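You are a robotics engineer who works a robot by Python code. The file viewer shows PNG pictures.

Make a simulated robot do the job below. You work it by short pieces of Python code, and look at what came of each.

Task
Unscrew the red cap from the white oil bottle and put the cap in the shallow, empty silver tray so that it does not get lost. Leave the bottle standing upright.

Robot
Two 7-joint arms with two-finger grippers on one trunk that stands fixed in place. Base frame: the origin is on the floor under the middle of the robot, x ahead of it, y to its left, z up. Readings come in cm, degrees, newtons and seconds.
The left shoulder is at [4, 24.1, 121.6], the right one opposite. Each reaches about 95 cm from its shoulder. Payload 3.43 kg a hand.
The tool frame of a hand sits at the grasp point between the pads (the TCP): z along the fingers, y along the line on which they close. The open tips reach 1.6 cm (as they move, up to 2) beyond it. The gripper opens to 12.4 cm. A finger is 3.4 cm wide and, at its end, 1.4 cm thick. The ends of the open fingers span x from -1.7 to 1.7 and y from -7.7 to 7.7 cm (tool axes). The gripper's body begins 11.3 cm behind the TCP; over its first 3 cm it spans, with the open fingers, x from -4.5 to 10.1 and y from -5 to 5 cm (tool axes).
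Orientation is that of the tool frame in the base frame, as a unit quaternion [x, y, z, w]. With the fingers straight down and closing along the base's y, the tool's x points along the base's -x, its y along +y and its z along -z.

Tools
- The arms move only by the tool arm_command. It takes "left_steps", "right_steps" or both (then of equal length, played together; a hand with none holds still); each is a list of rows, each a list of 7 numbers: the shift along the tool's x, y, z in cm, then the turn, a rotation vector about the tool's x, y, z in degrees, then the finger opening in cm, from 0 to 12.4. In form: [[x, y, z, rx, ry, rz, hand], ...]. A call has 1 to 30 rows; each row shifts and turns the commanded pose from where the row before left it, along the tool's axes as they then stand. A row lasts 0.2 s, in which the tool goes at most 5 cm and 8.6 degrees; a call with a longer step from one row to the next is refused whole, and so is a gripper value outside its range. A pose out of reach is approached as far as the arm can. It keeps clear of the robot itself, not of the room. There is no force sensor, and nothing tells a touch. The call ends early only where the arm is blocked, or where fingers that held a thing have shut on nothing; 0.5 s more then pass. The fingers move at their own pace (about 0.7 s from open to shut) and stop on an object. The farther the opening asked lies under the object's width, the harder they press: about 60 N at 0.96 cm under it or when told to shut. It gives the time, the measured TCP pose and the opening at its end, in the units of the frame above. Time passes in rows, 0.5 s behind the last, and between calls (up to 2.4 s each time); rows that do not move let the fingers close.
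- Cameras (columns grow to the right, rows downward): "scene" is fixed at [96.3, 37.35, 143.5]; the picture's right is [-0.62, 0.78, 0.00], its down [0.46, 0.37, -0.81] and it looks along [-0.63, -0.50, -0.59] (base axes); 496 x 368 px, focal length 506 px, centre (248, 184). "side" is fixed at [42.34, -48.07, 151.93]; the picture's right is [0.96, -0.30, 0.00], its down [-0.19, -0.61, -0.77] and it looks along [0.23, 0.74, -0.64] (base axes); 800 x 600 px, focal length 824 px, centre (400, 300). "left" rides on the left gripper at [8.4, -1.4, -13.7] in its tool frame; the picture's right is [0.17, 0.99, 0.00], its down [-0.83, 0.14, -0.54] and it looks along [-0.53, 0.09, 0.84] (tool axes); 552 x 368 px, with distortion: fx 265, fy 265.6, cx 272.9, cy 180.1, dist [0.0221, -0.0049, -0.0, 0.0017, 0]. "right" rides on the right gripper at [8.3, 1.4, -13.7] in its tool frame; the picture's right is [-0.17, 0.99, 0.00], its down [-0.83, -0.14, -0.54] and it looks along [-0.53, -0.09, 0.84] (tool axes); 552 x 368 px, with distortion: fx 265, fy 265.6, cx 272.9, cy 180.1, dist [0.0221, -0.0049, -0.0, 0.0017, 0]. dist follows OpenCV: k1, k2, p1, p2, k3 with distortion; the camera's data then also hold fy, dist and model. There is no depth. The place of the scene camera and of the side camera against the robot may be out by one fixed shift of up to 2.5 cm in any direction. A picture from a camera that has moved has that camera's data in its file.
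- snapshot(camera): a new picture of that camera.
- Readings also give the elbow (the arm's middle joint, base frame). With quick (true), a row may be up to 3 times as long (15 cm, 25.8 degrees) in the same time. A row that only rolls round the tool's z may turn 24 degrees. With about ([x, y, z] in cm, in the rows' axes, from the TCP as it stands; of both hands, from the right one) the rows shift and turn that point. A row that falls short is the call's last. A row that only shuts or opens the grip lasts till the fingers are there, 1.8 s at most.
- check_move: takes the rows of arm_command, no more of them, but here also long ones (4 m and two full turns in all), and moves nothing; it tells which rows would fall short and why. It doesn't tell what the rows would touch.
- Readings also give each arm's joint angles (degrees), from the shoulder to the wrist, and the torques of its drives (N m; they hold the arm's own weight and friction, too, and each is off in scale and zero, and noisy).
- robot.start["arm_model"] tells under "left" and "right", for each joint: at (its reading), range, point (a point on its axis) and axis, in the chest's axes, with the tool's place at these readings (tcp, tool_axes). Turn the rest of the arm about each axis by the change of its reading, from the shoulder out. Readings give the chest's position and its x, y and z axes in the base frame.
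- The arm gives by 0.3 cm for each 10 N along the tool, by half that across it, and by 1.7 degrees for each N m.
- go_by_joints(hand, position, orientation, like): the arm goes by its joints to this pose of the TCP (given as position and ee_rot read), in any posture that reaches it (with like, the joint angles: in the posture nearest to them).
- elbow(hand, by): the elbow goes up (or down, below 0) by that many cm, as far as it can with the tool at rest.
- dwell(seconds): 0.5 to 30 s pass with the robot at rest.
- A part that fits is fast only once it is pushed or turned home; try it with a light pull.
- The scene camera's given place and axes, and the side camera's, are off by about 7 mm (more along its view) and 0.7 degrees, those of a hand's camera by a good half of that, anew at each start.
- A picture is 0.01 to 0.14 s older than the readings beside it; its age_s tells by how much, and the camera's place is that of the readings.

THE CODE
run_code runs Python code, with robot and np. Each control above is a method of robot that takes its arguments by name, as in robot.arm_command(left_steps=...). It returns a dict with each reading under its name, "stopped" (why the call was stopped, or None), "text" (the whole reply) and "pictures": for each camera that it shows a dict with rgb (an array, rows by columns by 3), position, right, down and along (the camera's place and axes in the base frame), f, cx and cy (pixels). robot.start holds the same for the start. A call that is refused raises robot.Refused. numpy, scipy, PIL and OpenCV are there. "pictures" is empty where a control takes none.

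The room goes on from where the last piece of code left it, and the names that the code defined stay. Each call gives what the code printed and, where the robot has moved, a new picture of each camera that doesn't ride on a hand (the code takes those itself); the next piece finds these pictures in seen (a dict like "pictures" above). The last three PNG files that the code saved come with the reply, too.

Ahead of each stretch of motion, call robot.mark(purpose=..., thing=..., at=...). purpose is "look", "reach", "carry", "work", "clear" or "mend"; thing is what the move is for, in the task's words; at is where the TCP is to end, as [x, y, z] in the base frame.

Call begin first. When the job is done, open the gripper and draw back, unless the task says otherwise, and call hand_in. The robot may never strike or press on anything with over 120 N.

Request:
begin()

```text
The code runs in /workdir/runs/start0.
time_s: 0.0
left_position: [46.34, 16.39, 114.77]
left_ee_rot: [-0.001, 1.0, 0.0, 0.0]
left_width: 12.38
left_joint angles: [111.9, 40.8, -89.0, 107.3, -112.3, 123.4, -154.4]
left_joint torques: [21.6, -1.59, 7.84, -2.0, 0.21, -0.08, -0.11]
left_elbow: [31.4, 45.69, 132.73]
right_position: [38.44, -15.89, 111.98]
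right_ee_rot: [0.001, 1.0, 0.001, 0.001]
right_width: 12.4
right_joint angles: [104.6, 44.7, -79.8, 124.0, -113.7, 125.5, -141.8]
right_joint torques: [15.78, -1.41, 9.17, -3.66, 0.02, -0.01, 0.05]
right_elbow: [31.11, -47.69, 129.16]
chest position: [-0.05, -0.15, 121.57]
chest axes: [[1.0, 0.0, 0.0], [0.0, 1.0, 0.0], [0.0, 0.0, 1.0]]
at 0 s; pictures: scene, side
```

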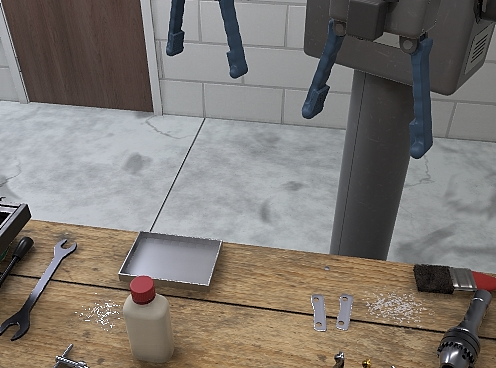

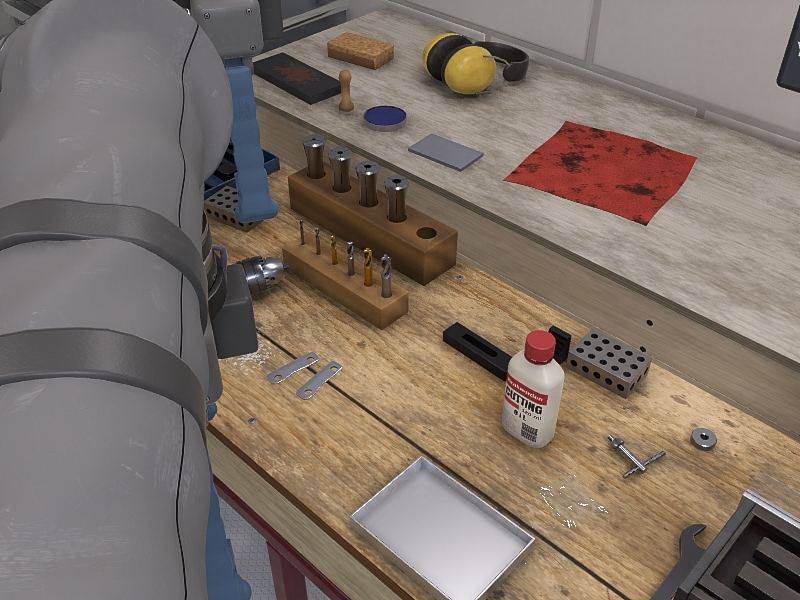

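```python
from PIL import Image
import json
print(robot.start.keys())
print(robot.start['text'])
print(robot.start['arm_model'])
P=robot.start['pictures']
for k,v in P.items():
    print(k,{a:(b if a!='rgb' else b.shape) for a,b in v.items()})
L=robot.snapshot(camera='left'); R=robot.snapshot(camera='right')
for r in (L,R):
  for k,v in r['pictures'].items():
    print(k,{a:(b if a!='rgb' else b.shape) for a,b in v.items()})
    Image.fromarray(v['rgb']).resize((1104,736),Image.LANCZOS).save(k+'.png')
```

```text
dict_keys(['stopped', 'text', 'time_s', 'left_position', 'left_ee_rot', 'left_width', 'left_joint angles', 'left_joint torques', 'left_elbow', 'right_position', 'right_ee_rot', 'right_width', 'right_joint angles', 'right_joint torques', 'right_elbow', 'chest position', 'chest axes', 'pictures', 'arm_model'])
time_s: 0.0
left_position: [46.34, 16.39, 114.77]
left_ee_rot: [-0.001, 1.0, 0.0, 0.0]
left_width: 12.38
left_joint angles: [111.9, 40.8, -89.0, 107.3, -112.3, 123.4, -154.4]
left_joint torques: [21.6, -1.59, 7.84, -2.0, 0.21, -0.08, -0.11]
left_elbow: [31.4, 45.69, 132.73]
right_position: [38.44, -15.89, 111.98]
right_ee_rot: [0.001, 1.0, 0.001, 0.001]
right_width: 12.4
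right_joint angles: [104.6, 44.7, -79.8, 124.0, -113.7, 125.5, -141.8]
right_joint torques: [15.78, -1.41, 9.17, -3.66, 0.02, -0.01, 0.05]
right_elbow: [31.11, -47.69, 129.16]
chest position: [-0.05, -0.15, 121.57]
chest axes: [[1.0, 0.0, 0.0], [0.0, 1.0, 0.0], [0.0, 0.0, 1.0]]
{'left': {'at': [111.89, 40.76, -88.99, 107.3, -112.26, 123.42, -154.35], 'range': [[-66.0, 170.0], [-23.0, 147.0], [-147.0, 147.0], [2.0, 144.0], [-164.0, 164.0], [-164.0, 164.0], [-172.0, 172.0]], 'point': [[4.0, 16.83, 0.0], [4.0, 24.12, 0.0], [11.72, 31.3, 3.1], [31.61, 45.67, 11.16], [38.13, 37.15, 13.99], [46.35, 16.4, 17.7], [46.35, 16.39, 12.2]], 'axis': [[0.0, -1.0, 0.0], [-0.3728, 0.0, 0.9279], [-0.7028, -0.6529, -0.2824], [0.3835, -0.0134, -0.9234], [-0.3631, 0.9172, -0.1641], [0.3732, 0.7823, 0.4988], [0.0004, 0.0016, 1.0]], 'slides': [False, False, False, False, False, False, False], 'tcp': [46.34, 16.36, -6.8], 'tool_axes': [[-1.0, -0.0023, 0.0005], [-0.0023, 1.0, -0.0016], [-0.0004, -0.0016, -1.0]]}, 'right': {'at': [104.58, 44.68, -79.77, 124.03, -113.73, 125.49, -141.78], 'range': [[-66.0, 170.0], [-23.0, 147.0], [-147.0, 147.0], [2.0, 144.0], [-164.0, 164.0], [-164.0, 164.0], [-172.0, 172.0]], 'point': [[4.0, -16.84, 0.0], [4.0, -24.13, 0.0], [11.56, -31.85, 1.97], [31.16, -47.69, 7.64], [35.45, -37.92, 10.69], [38.45, -15.9, 14.92], [38.45, -15.89, 9.42]], 'axis': [[0.0, -1.0, 0.0], [0.2517, 0.0, -0.9678], [0.6882, -0.7031, 0.179], [-0.3686, -0.1263, 0.921], [0.1328, 0.9734, 0.1866], [-0.5345, 0.6823, -0.4987], [-0.0007, 0.0017, -1.0]], 'slides': [False, False, False, False, False, False, False], 'tcp': [38.43, -15.86, -9.58], 'tool_axes': [[-1.0, 0.0022, 0.0007], [0.0022, 1.0, 0.0016], [-0.0007, 0.0017, -1.0]]}}
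scene {'position': array([ 96.3 ,  37.35, 143.5 ]), 'right': array([-0.6196,  0.7849,  0.    ]), 'down': array([ 0.4649,  0.367 , -0.8057]), 'along': array([-0.6324, -0.4992, -0.5923]), 'f': 505.5, 'cx': 248.0, 'cy': 184.0, 'age_s': 0.086, 'rgb': (368, 496, 3)}
right {'position': array([ 29.97, -14.36, 125.74]), 'right': array([0.167 , 0.986 , 0.0021]), 'down': array([ 0.8304, -0.1418,  0.5388]), 'along': array([ 0.5316, -0.0882, -0.8424]), 'f': 265.0, 'cx': 272.9, 'cy': 180.1, 'fy': 265.6, 'dist': array([ 0.0221, -0.0049, -0.    ,  0.0017,  0.    ]), 'model': 'radial', 'age_s': 0.018, 'rgb': (368, 552, 3)}
left {'position': array([ 37.9 ,  14.92, 128.44]), 'right': array([-0.1676,  0.9859, -0.0022]), 'down': array([0.8309, 0.1424, 0.5378]), 'along': array([ 0.5306,  0.0884, -0.843 ]), 'f': 265.0, 'cx': 272.9, 'cy': 180.1, 'fy': 265.6, 'dist': array([ 0.0221, -0.0049, -0.    ,  0.0017,  0.    ]), 'model': 'radial', 'age_s': 0.037, 'rgb': (368, 552, 3)}
side {'position': array([ 42.34, -48.07, 151.93]), 'right': array([ 0.9555, -0.2951,  0.    ]), 'down': array([-0.1878, -0.6079, -0.7715]), 'along': array([ 0.2277,  0.7371, -0.6362]), 'f': 824.2, 'cx': 400.0, 'cy': 300.0, 'age_s': 0.089, 'rgb': (600, 800, 3)}
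left {'position': array([ 37.9 ,  14.92, 128.44]), 'right': array([-0.1676,  0.9859, -0.0022]), 'down': array([0.8309, 0.1424, 0.5378]), 'along': array([ 0.5306,  0.0884, -0.843 ]), 'f': 265.0, 'cx': 272.9, 'cy': 180.1, 'fy': 265.6, 'dist': array([ 0.0221, -0.0049, -0.    ,  0.0017,  0.    ]), 'model': 'radial', 'age_s': 0.037, 'rgb': (368, 552, 3)}
right {'position': array([ 29.97, -14.36, 125.74]), 'right': array([0.167 , 0.986 , 0.0021]), 'down': array([ 0.8304, -0.1418,  0.5388]), 'along': array([ 0.5316, -0.0882, -0.8424]), 'f': 265.0, 'cx': 272.9, 'cy': 180.1, 'fy': 265.6, 'dist': array([ 0.0221, -0.0049, -0.    ,  0.0017,  0.    ]), 'model': 'radial', 'age_s': 0.018, 'rgb': (368, 552, 3)}
at 0 s; pictures: left.png, right.png
```

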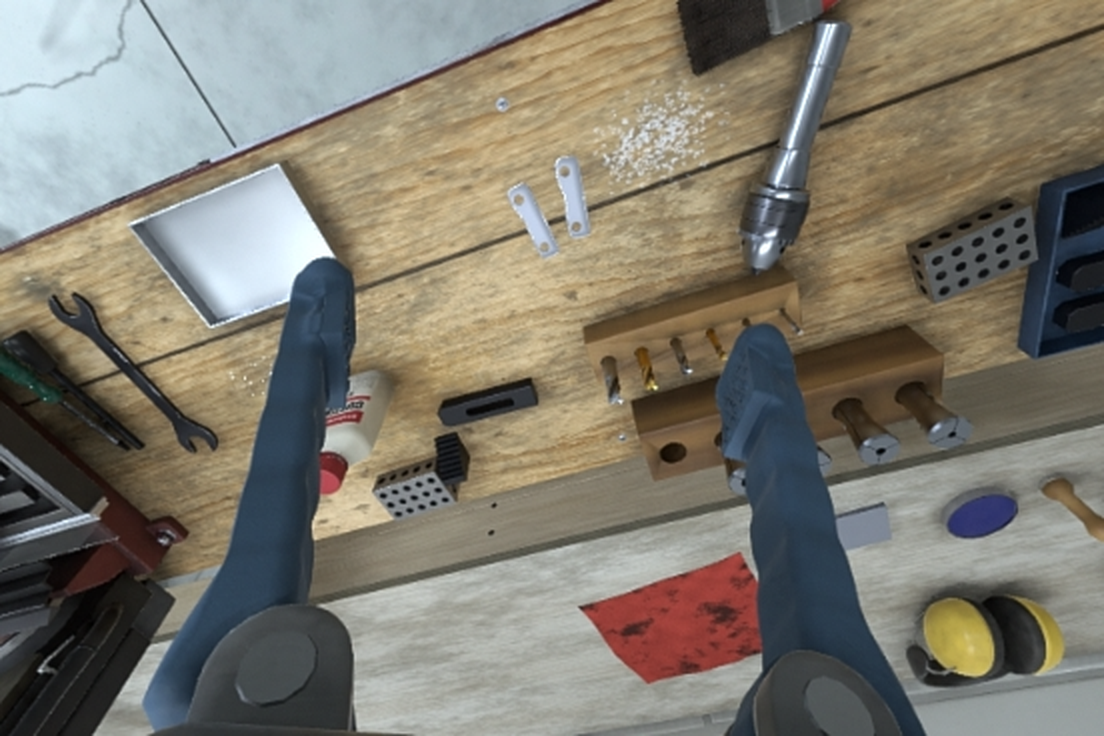

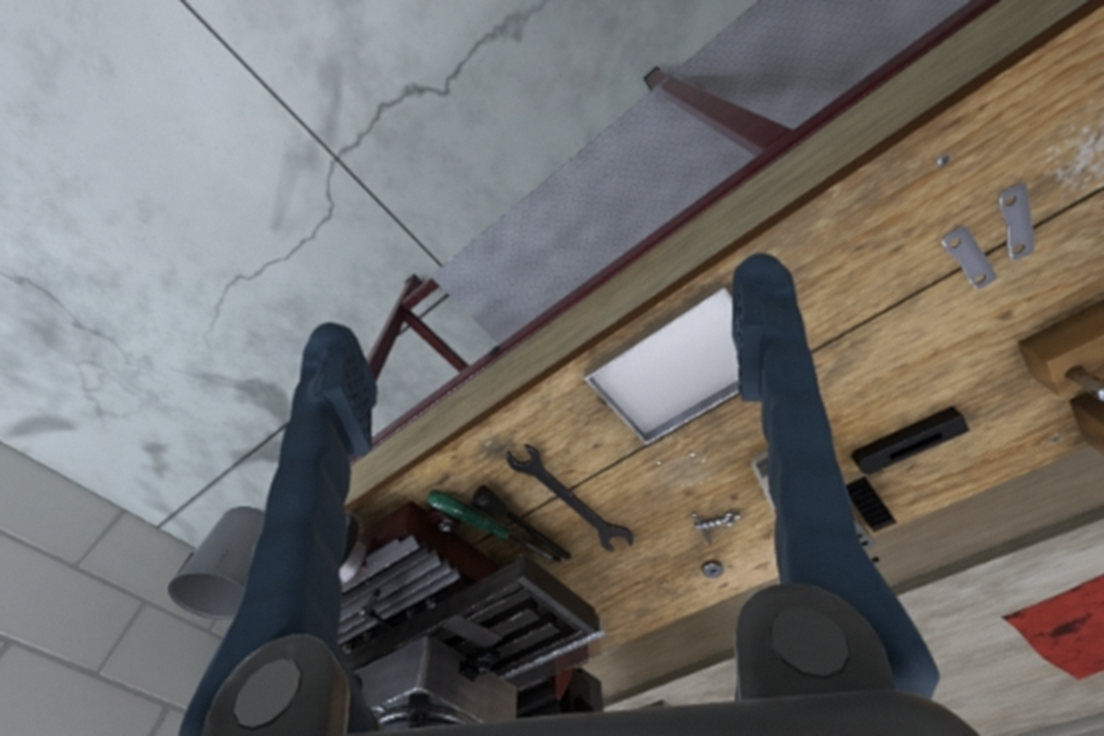

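```python
import cv2
from PIL import ImageDraw
C0={'scene':P['scene'],'side':P['side'],'left':L['pictures']['left'],'right':R['pictures']['right']}
def crop(cam,box,scale,name,grid=10,pts=None):
    im=Image.fromarray(cam['rgb']).crop(box)
    im=im.resize((im.width*scale,im.height*scale),Image.BICUBIC)
    d=ImageDraw.Draw(im)
    if grid:
      for x in range((box[0]//grid+1)*grid,box[2],grid):
        X=(x-box[0]+.5)*scale
        d.line([(X,0),(X,8)],fill=(0,255,0)); d.text((X+1,8),str(x),fill=(0,255,0))
      for y in range((box[1]//grid+1)*grid,box[3],grid):
        Y=(y-box[1]+.5)*scale
        d.line([(0,Y),(8,Y)],fill=(0,255,0)); d.text((9,Y-5),str(y),fill=(0,255,0))
    if pts is not None:
        for p in pts:
            X=(p[0]-box[0]+.5)*scale;Y=(p[1]-box[1]+.5)*scale
            d.ellipse([X-1.5,Y-1.5,X+1.5,Y+1.5],fill=(0,255,255))
    im.save(name)
crop(C0['side'],(470,310,610,460),7,'a.png')
crop(C0['scene'],(100,220,240,368),7,'b.png')
crop(C0['left'],(120,160,240,270),8,'c.png')
```

```text
at 0 s; pictures: a.png, b.png, c.png
```

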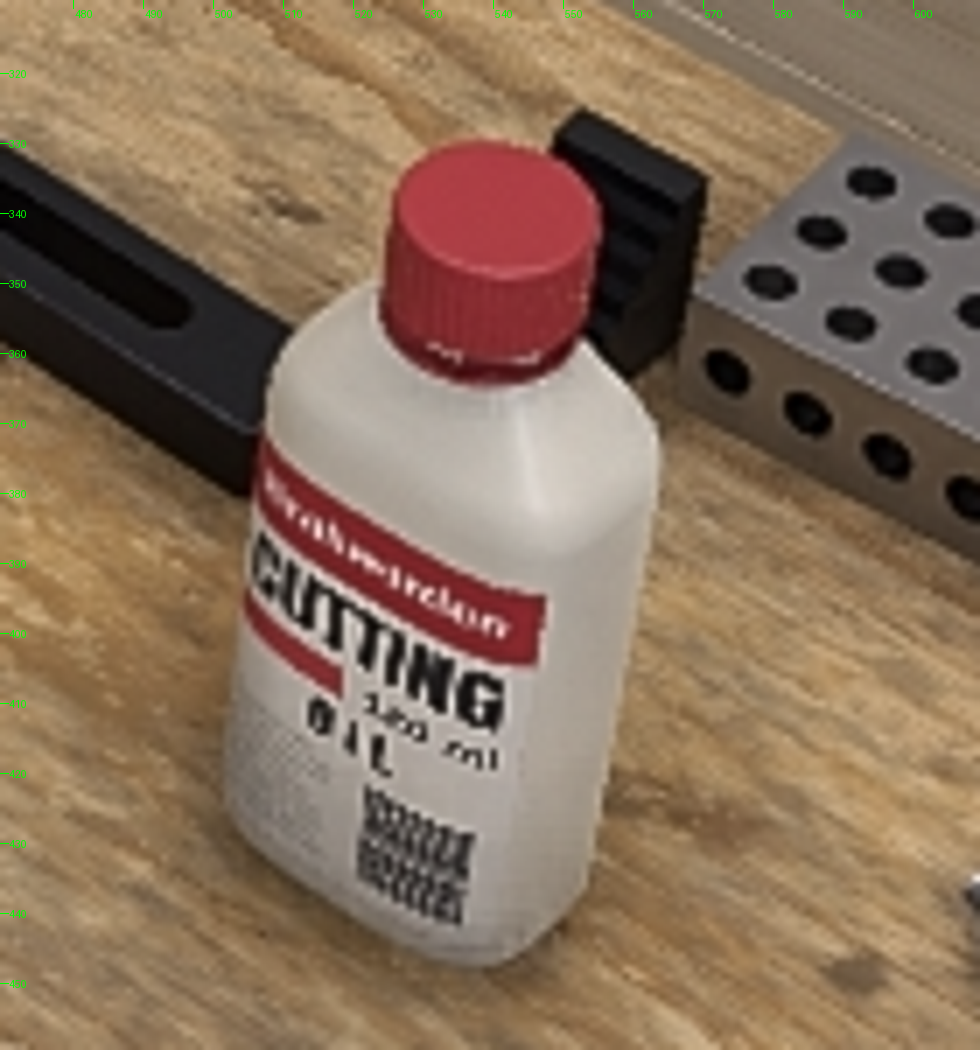

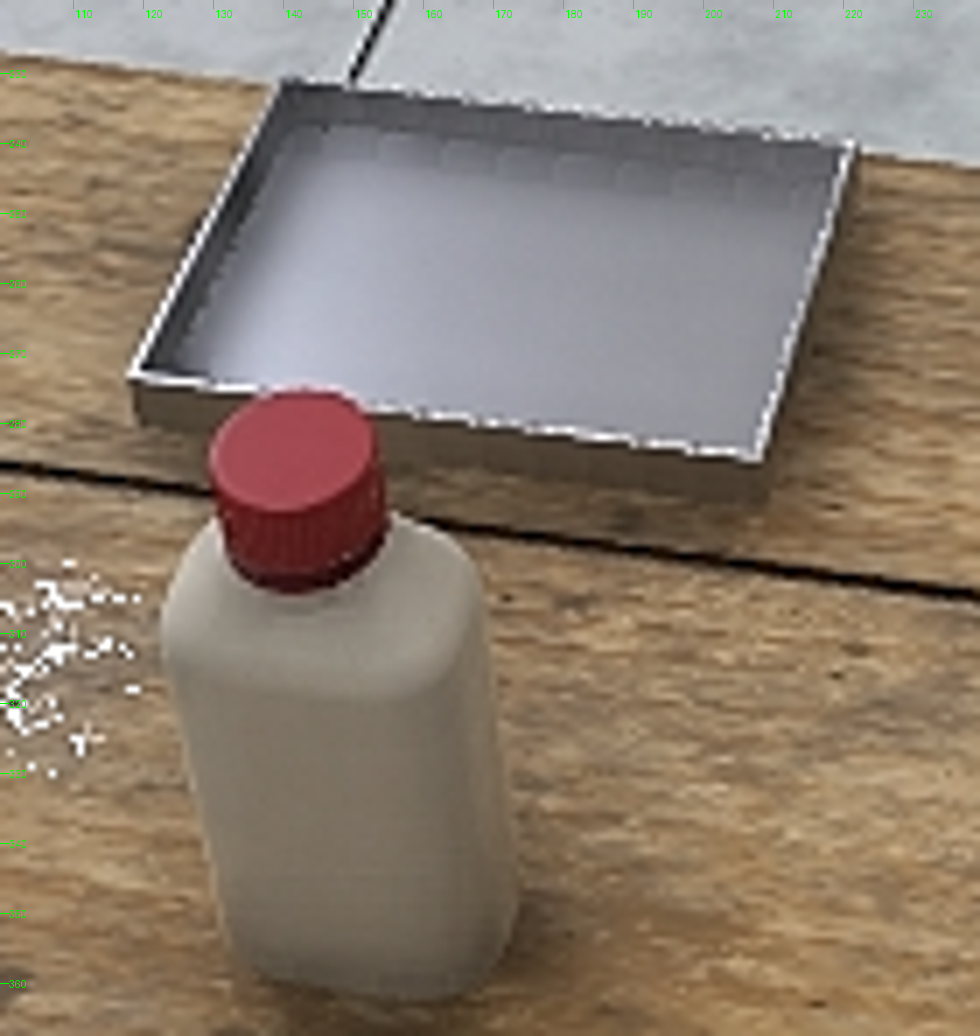

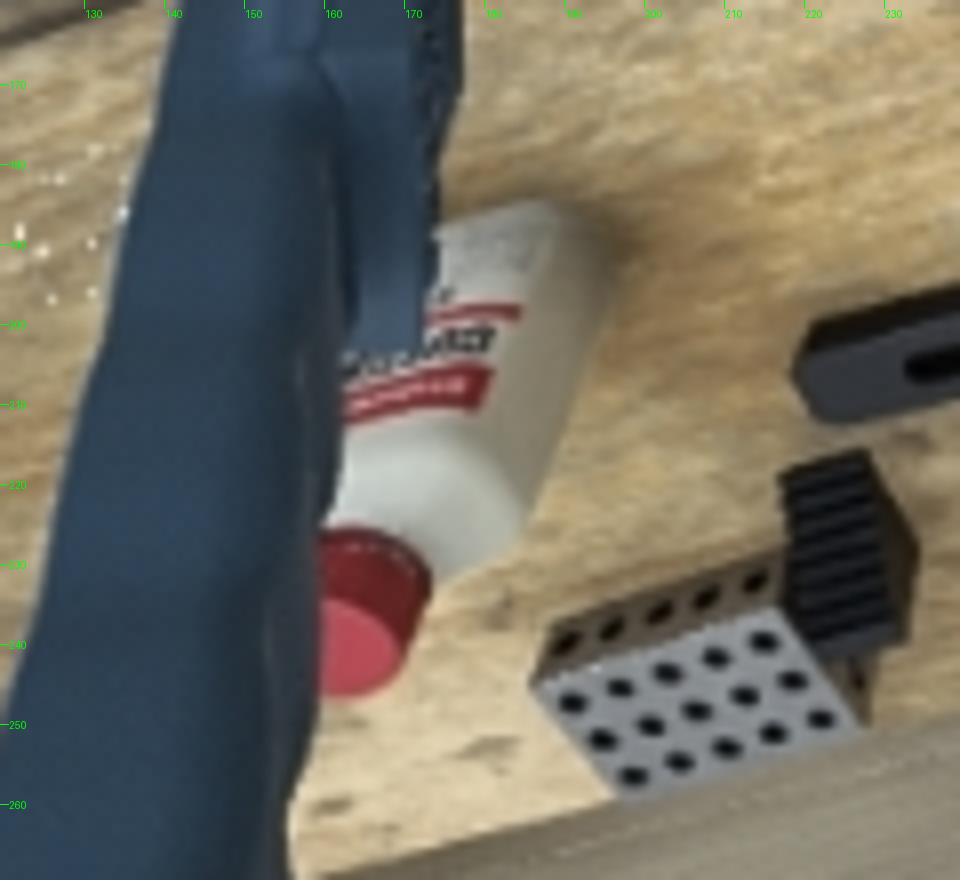

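```python
crop(C0['side'],(230,330,550,600),4,'a.png',20)
crop(C0['left'],(50,30,330,180),5,'b.png')
crop(C0['right'],(240,60,552,300),4,'c.png',20)
```

```text
at 0 s; pictures: a.png, b.png, c.png
```

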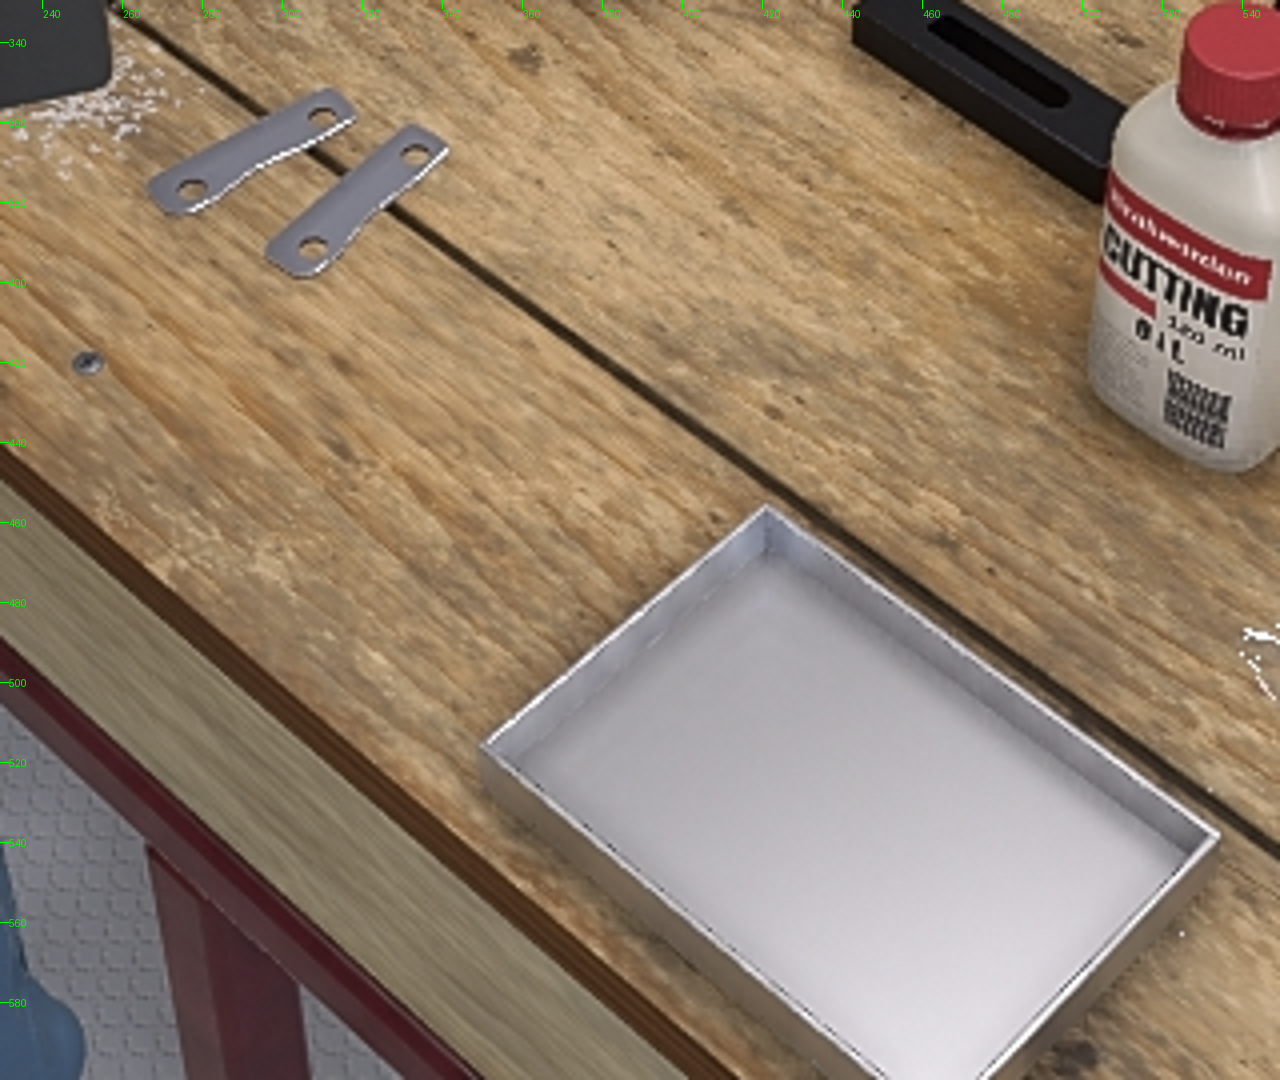

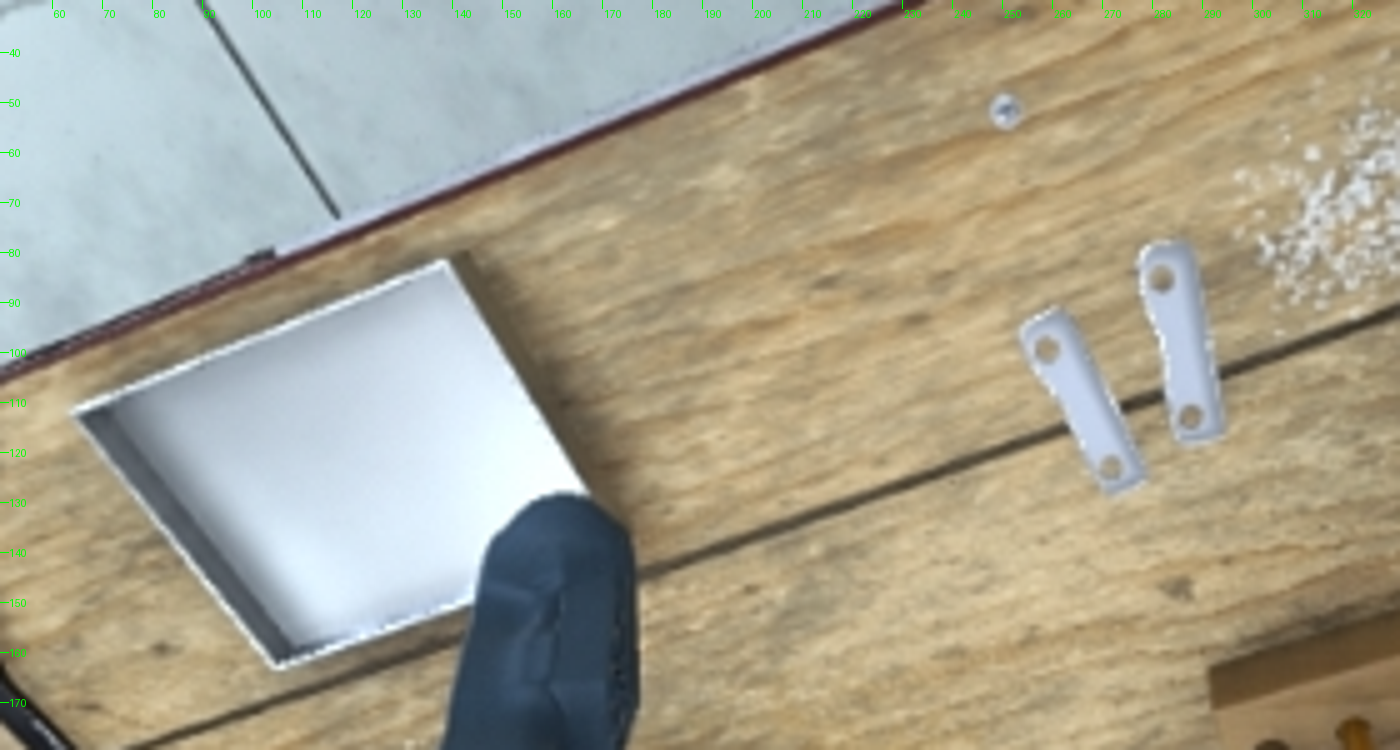

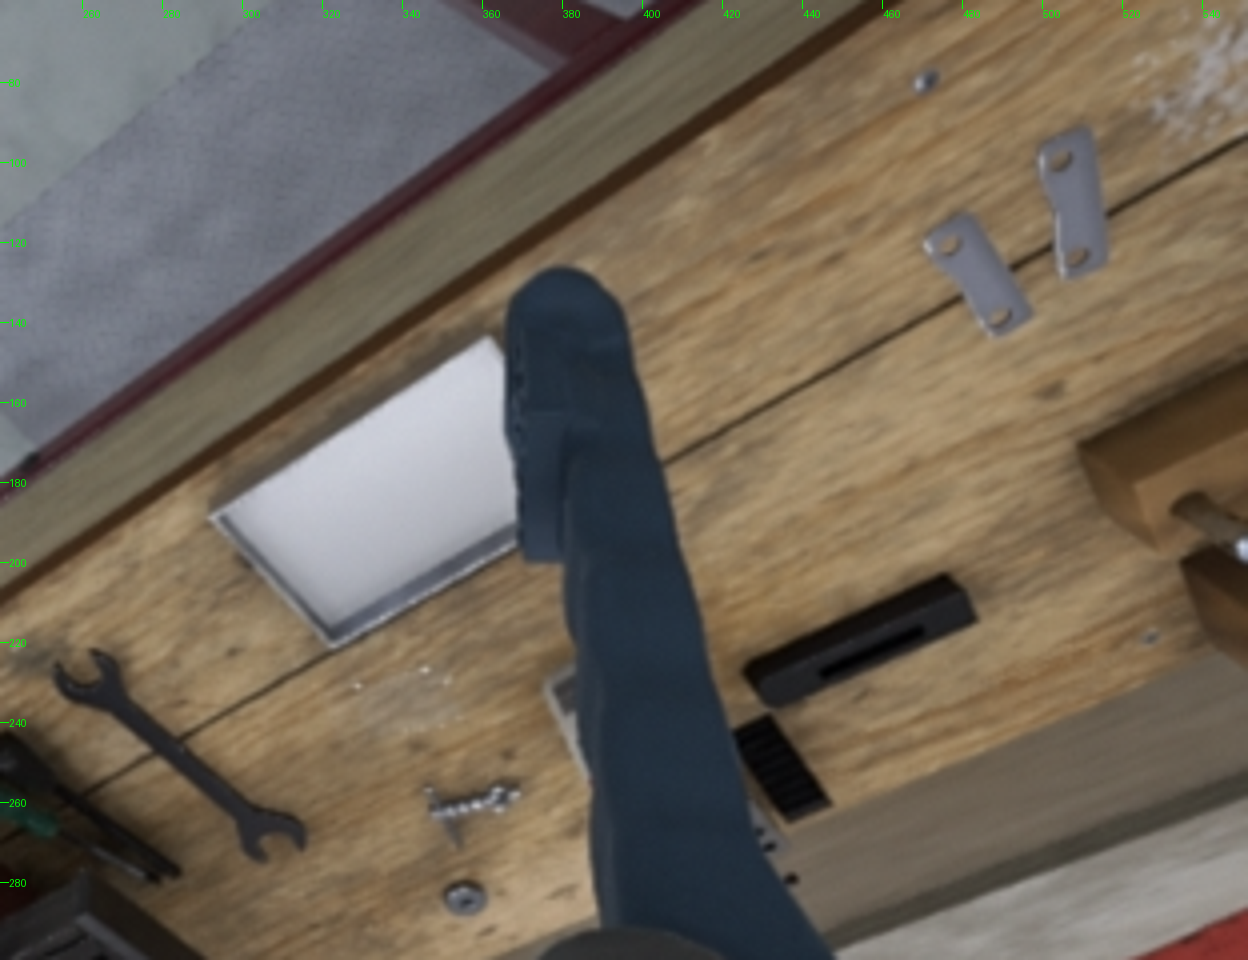

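```python
crop(C0['scene'],(280,240,496,368),6,'a.png')
crop(C0['scene'],(0,190,240,368),5,'b.png')
crop(C0['side'],(420,260,800,600),3,'c.png',20)
```

```text
at 0 s; pictures: a.png, b.png, c.png
```

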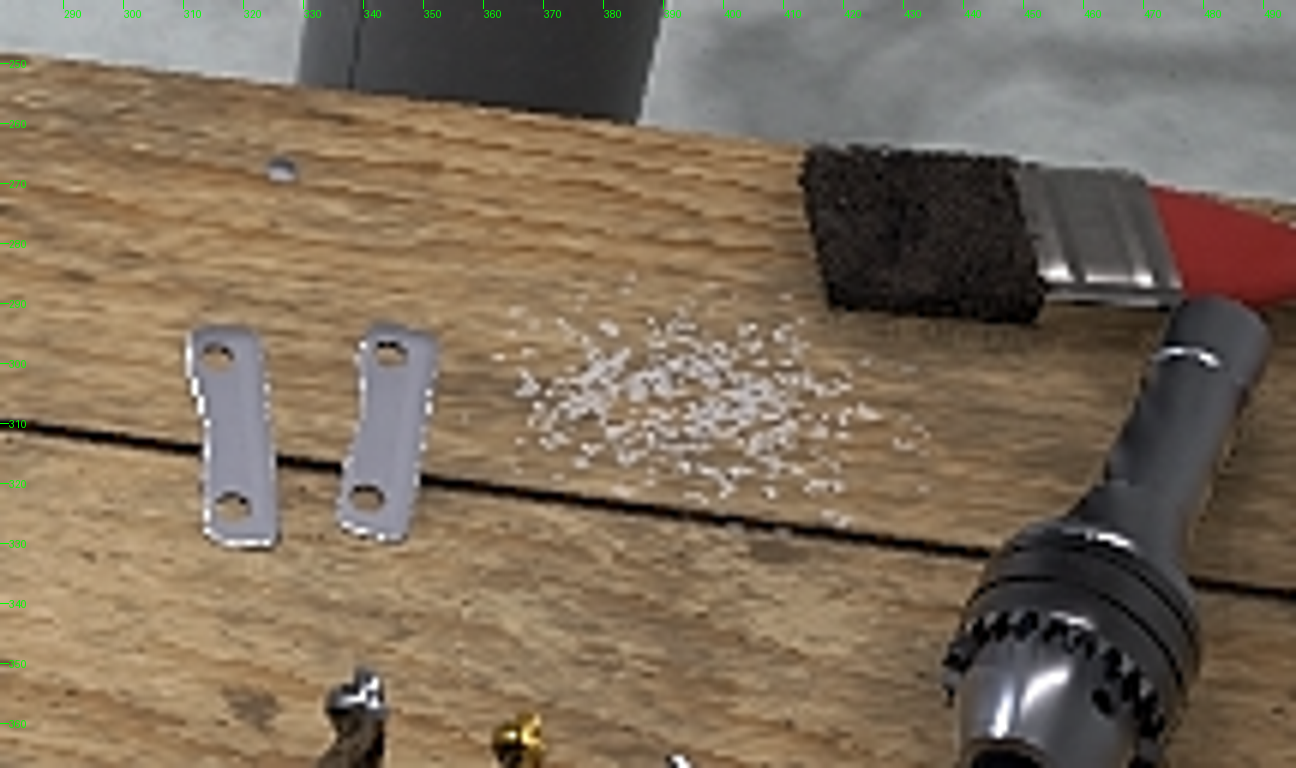

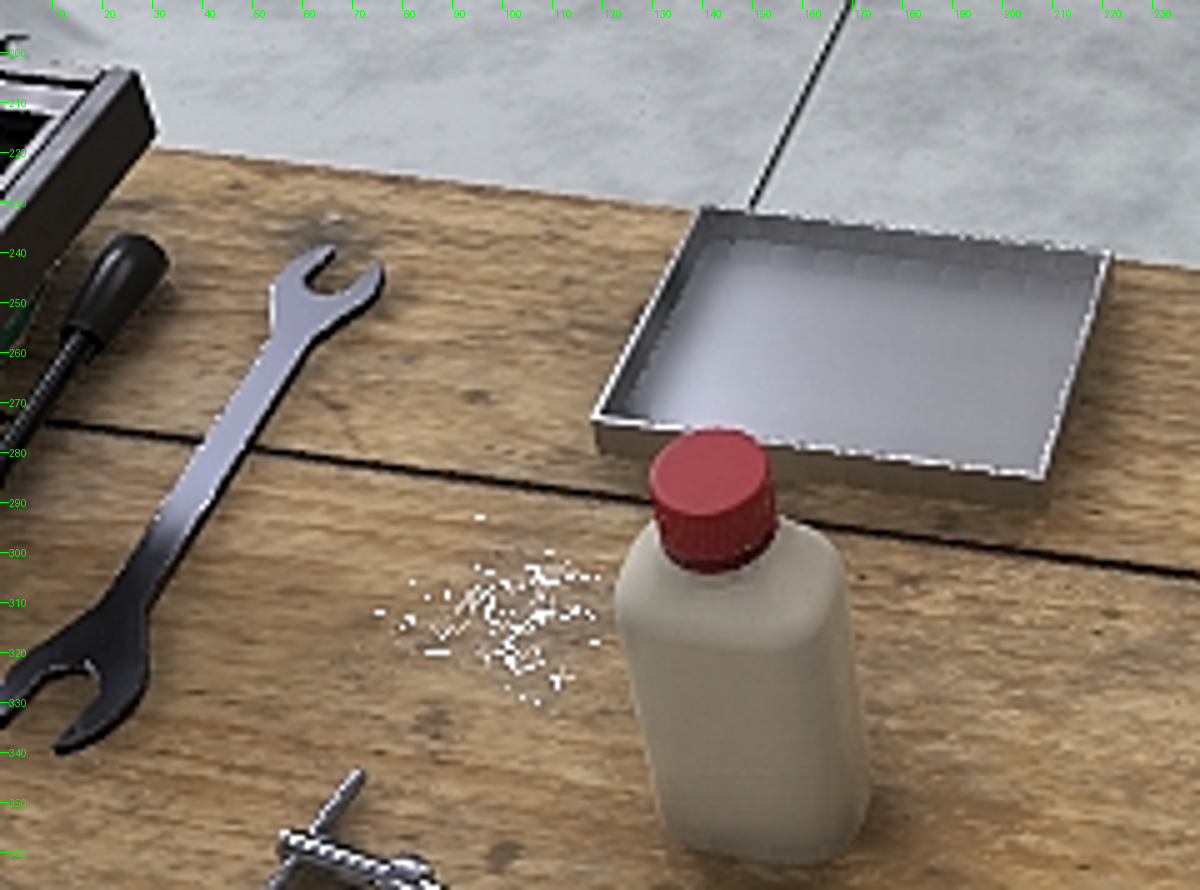

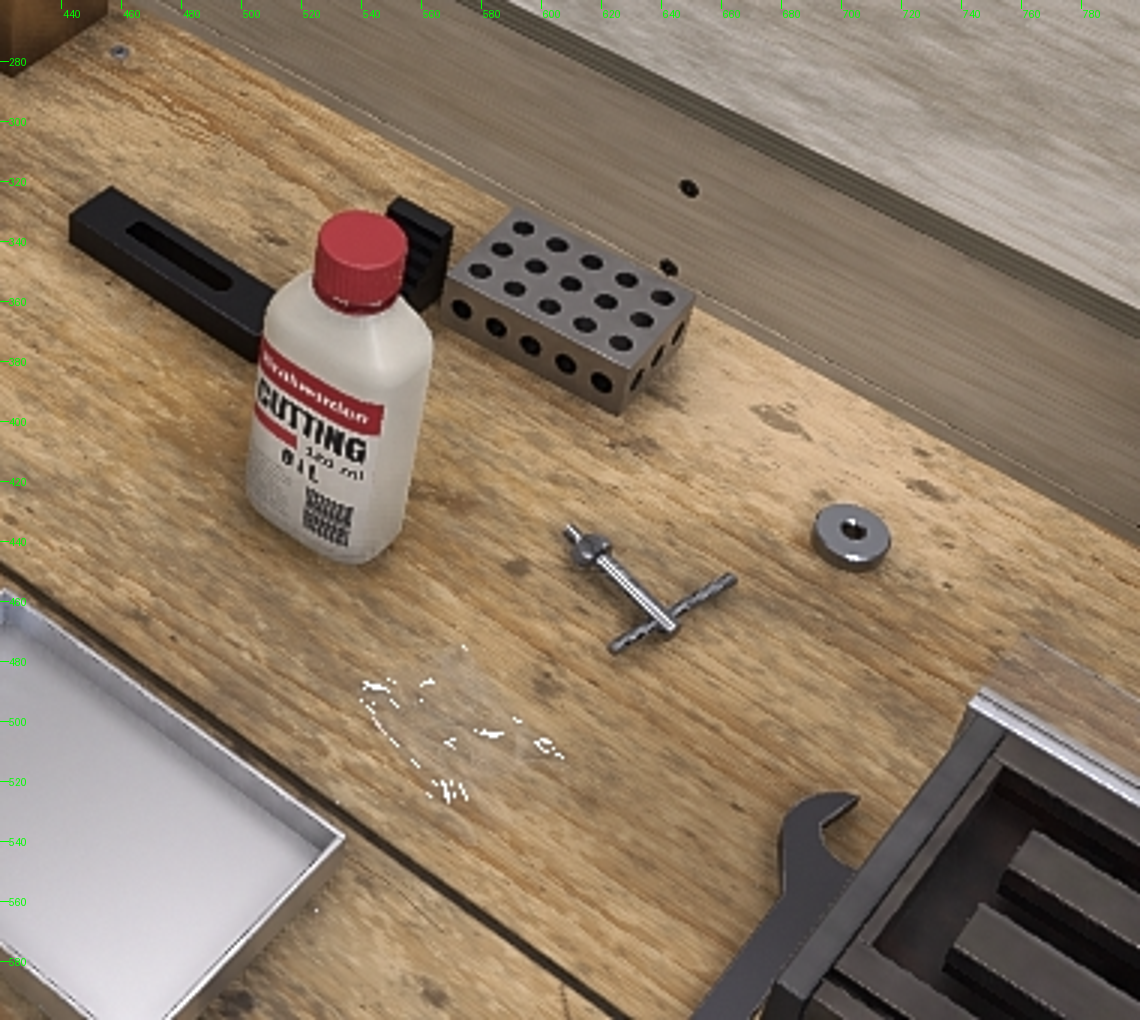

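```python
from scipy.spatial.transform import Rotation as Rot
from scipy.optimize import least_squares
np.set_printoptions(precision=2,suppress=True,linewidth=150)
def camR(c): 
    M=np.array([c['right'],c['down'],c['along']]).T
    return Rot.from_matrix(M).as_matrix()
def proj(c,X,d=None):
    Rm=camR(c); p=np.array(c['position'],float)
    if d is not None:
        p=p+Rm@d[:3]; Rm=Rm@Rot.from_rotvec(np.radians(d[3:6])).as_matrix()
    Y=(np.atleast_2d(X)-p)@Rm
    x=Y[:,0]/Y[:,2]; y=Y[:,1]/Y[:,2]
    if 'dist' in c:
        k1,k2,p1,p2,k3=c['dist']; r2=x*x+y*y; s=1+k1*r2+k2*r2**2+k3*r2**3
        x,y=x*s+2*p1*x*y+p2*(r2+2*x*x), y*s+p1*(r2+2*y*y)+2*p2*x*y
        return np.c_[c['f']*x+c['cx'],c['fy']*y+c['cy']]
    return np.c_[c['f']*x+c['cx']-.5,c['f']*y+c['cy']-.5]
def ray(c,uv,d=None):
    Rm=camR(c); p=np.array(c['position'],float)
    if d is not None:
        p=p+Rm@d[:3]; Rm=Rm@Rot.from_rotvec(np.radians(d[3:6])).as_matrix()
    if 'dist' in c:
        K=np.array([[c['f'],0,c['cx']],[0,c['fy'],c['cy']],[0,0,1]])
        x,y=cv2.undistortPoints(np.array([[uv]],float),K,np.array(c['dist'],float))[0,0]
    else: x=(uv[0]+.5-c['cx'])/c['f']; y=(uv[1]+.5-c['cy'])/c['f']
    v=Rm@np.array([x,y,1]); return p,v/np.linalg.norm(v)
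def onz(c,uv,z,d=None):
    p,v=ray(c,uv,d); return p+v*(z-p[2])/v[2]
OBS=[]  # (pic, camname, feat, uv)
def add(pic,name,box,s,dct):
    for k,v in dct.items(): OBS.append((pic,name,k,np.array([box[0]+v[0]/s-.5,box[1]+v[1]/s-.5])))
add(C0['side'],'side',(230,330),4,dict(s1=(88,362),A1=(192,189),A2=(322,117),B1=(313,246),B2=(415,153),NL=(480,745),FL=(767,506),FR=(1220,834)))
add(C0['side'],'side',(420,260),3,dict(s2=(120,52),w=(853,530),bh2=(689,188),bh1=(668,267),hFL=(523,228),hFR=(662,298),hNL=(480,270),hNR=(621,343)))
add(C0['side'],'side',(470,310),7,dict(cap=(497,208)))
add(C0['left'],'left',(50,30),5,dict(s1=(1006,110),A1=(1161,277),A2=(1190,415),B1=(1047,349),B2=(1111,467),NL=(447,260),NR=(70,412),FR=(275,668)))
add(C0['left'],'left',(120,160),8,dict(cap=(343,648),hNR=(572,703),hNL=(764,641),hFL=(821,719),hFR=(634,776)))
add(C0['left'],'left',(0,0),2,dict(s2=(622,437),bh1=(493,505),bh2=(491,532)))
add(C0['right'],'right',(240,60),4,dict(s1=(926,80),A1=(1060,158),A2=(1077,256),B1=(949,244),B2=(1000,316),NL=(490,336),NR=(209,517),FR=(332,648),s2=(1150,637),w=(465,900)))
add(C0['scene'],'scene',(280,240),6,dict(s1=(283,169),B1=(217,353),B2=(232,505),A1=(390,352),A2=(366,498)))
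add(C0['scene'],'scene',(100,220),7,dict(NR=(283,80),NL=(858,143),FL=(762,461),FR=(128,378),cap=(293,450)))
names=['scene','side','left','right']
def tri(rays):
    A=np.zeros((3,3));b=np.zeros(3)
    for p,v in rays:
        M=np.eye(3)-np.outer(v,v);A+=M;b+=M@p
    return np.linalg.solve(A,b)
def bundle(OBS,known={},verbose=True):
    feats=sorted({o[2] for o in OBS if o[2] not in known})
    X0=np.array([tri([ray(o[0],o[3]) for o in OBS if o[2]==f]) for f in feats])
    def un(x): return {n:x[6*i:6*i+6] for i,n in enumerate(names)},x[24:27],{**known,**dict(zip(feats,x[27:].reshape(-1,3)))}
    def res(x):
        D,sh,X=un(x); r=[]
        for pic,n,f,uv in OBS: r+=list((proj(pic,X[f],D[n])[0]-uv)/0.5)
        for n in names[:2]:
            r+=list((D[n][:3]-camR(C0[n]).T@sh)/np.array([.5,.5,.8]))+list(D[n][3:]/.5)
        for n in names[2:]: r+=list(D[n][:3]/.28)+list(D[n][3:]/.3)
        r+=list(sh/1.2)
        for grp in (['NL','NR','FL','FR'],['A1','A2','B1','B2'],['s1','s2'],['hFL','hFR','hNL','hNR']):
            z=np.array([X[g][2] for g in grp]); r+=list((z-z.mean())/.05)
        return np.array(r)
    s=least_squares(res,np.r_[np.zeros(27),X0.ravel()],loss='soft_l1',f_scale=2)
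    D,sh,X=un(s.x)
    cov=np.linalg.inv(s.jac.T@s.jac); sd=np.sqrt(np.diag(cov))[27:].reshape(-1,3)
    if verbose:
        print('cost',s.cost,'shift',sh)
        for n in names: print(n,D[n])
        for f,x0,e in zip(feats,X0,sd): print(f,X[f],'raw',x0,'sd',e)
        for pic,n,f,uv in OBS:
            e=proj(pic,X[f],D[n])[0]-uv
            if np.abs(e).max()>0.9: print('res',n,f,e)
    return D,X
D,X=bundle(OBS)
```

```text
cost 10.187899267269792 shift [-1.07  0.31 -0.89]
scene [ 1.2   0.5   1.03  0.34 -0.28 -0.31]
side [-1.13  0.87  0.08 -0.34  0.07  0.1 ]
left [-0.14 -0.06  0.04 -0.2   0.3   0.14]
right [ 0.13  0.09 -0.07 -0.09  0.02  0.31]
A1 [47.39 17.94 85.72] raw [47.8  17.93 85.93] sd [0.27 0.3  0.44]
A2 [51.53 19.69 85.71] raw [51.96 19.71 85.86] sd [0.29 0.31 0.44]
B1 [50.14 14.73 85.75] raw [50.56 14.71 86.  ] sd [0.28 0.28 0.43]
B2 [53.69 17.43 85.74] raw [54.13 17.42 85.92] sd [0.29 0.3  0.43]
FL [58.8   1.56 86.99] raw [60.17  1.8  88.19] sd [0.32 0.26 0.42]
FR [ 65.56 -10.5   87.05] raw [ 66.1  -10.58  87.34] sd [0.37 0.28 0.42]
NL [50.23 -3.18 87.04] raw [50.68 -3.21 87.38] sd [0.28 0.25 0.42]
NR [ 57.01 -15.29  87.02] raw [ 57.26 -15.84  86.68] sd [0.32 0.29 0.42]
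bh1 [94.43 17.11 77.61] raw [94.79 17.16 78.4 ] sd [0.64 0.4  0.57]
bh2 [94.56 17.22 82.04] raw [95.01 17.31 82.74] sd [0.63 0.39 0.52]
cap [70.94  2.8  98.27] raw [71.74  2.75 98.87] sd [0.39 0.27 0.34]
hFL [82.75 11.4  88.06] raw [83.27 11.54 88.71] sd [0.5  0.32 0.43]
hFR [85.83  6.46 88.06] raw [86.36  6.6  88.71] sd [0.53 0.31 0.43]
hNL [80.11  9.76 88.06] raw [80.59  9.87 88.77] sd [0.48 0.31 0.43]
hNR [83.22  4.8  88.07] raw [83.7   4.91 88.78] sd [0.5  0.3  0.43]
s1 [43.6  12.59 85.53] raw [44.   12.57 85.82] sd [0.25 0.27 0.44]
s2 [73.15 29.04 85.52] raw [73.69 29.45 85.42] sd [0.44 0.4  0.45]
w [87.51 -4.06 86.21] raw [89.33 -3.21 85.38] sd [0.57 0.34 0.5 ]
at 0 s; pictures: none, as the robot has not moved
```

```python
def P_(box,s,pts): return np.array([[box[0]+x/s-.5,box[1]+y/s-.5] for x,y in pts])
ZT=85.5
# bottom outline on table
b_side=P_((470,310),7,[(226,815),(250,850),(300,888),(350,922),(400,950),(450,965),(490,966),(530,945),(570,908),(588,880)])
b_scene=P_((100,220),7,[(228,945),(255,972),(300,985),(350,994),(400,999),(450,995),(490,970),(515,925)])
for p in b_side: print(onz(C0['side'],p,ZT+.2,D['side']))
for p in b_scene: print(onz(C0['scene'],p,ZT+.2,D['scene']))
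def rr(cx,cy,a,b,r,yaw,z,n=10):
    pts=[]
    for k,(sx,sy) in enumerate([(1,1),(-1,1),(-1,-1),(1,-1)]):
        for t in np.linspace(0,90,n)+90*k:
            pts.append([sx*(a-r)+r*np.cos(np.radians(t)),sy*(b-r)+r*np.sin(np.radians(t))])
    pts=np.array(pts); c,s=np.cos(np.radians(yaw)),np.sin(np.radians(yaw))
    return np.c_[cx+c*pts[:,0]-s*pts[:,1],cy+s*pts[:,0]+c*pts[:,1],np.full(len(pts),z)]
def circ(c,r,z,n=30):
    t=np.linspace(0,2*np.pi,n,endpoint=False); return np.c_[c[0]+r*np.cos(t),c[1]+r*np.sin(t),np.full(n,z)]
cap=X['cap']
M=np.vstack([rr(cap[0],cap[1],1.9,2.9,1.2,30,z) for z in (85.7,94.3)]+[circ(cap,1.42,cap[2]),circ(cap,1.42,cap[2]-1.7)])
crop(C0['side'],(470,310,610,460),7,'a.png',pts=proj(C0['side'],M,D['side']))
crop(C0['scene'],(100,250,200,368),8,'b.png',pts=proj(C0['scene'],M,D['scene']))
crop(C0['left'],(120,160,240,270),8,'c.png',pts=proj(C0['left'],M,D['left']))
```

```text
[68.48  3.82 85.7 ]
[68.56  3.08 85.7 ]
[68.98  2.18 85.7 ]
[69.42  1.36 85.7 ]
[69.9   0.65 85.7 ]
[70.48  0.18 85.7 ]
[71.03 -0.01 85.7 ]
[71.76  0.17 85.7 ]
[72.62  0.64 85.7 ]
[73.1   1.05 85.7 ]
[73.09  1.13 85.7 ]
[73.17  1.97 85.7 ]
[72.83  2.82 85.7 ]
[72.39  3.69 85.7 ]
[71.88  4.48 85.7 ]
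[71.25  5.13 85.7 ]
[70.42  5.32 85.7 ]
[69.44  4.99 85.7 ]
at 0 s; pictures: a.png, b.png, c.png
```

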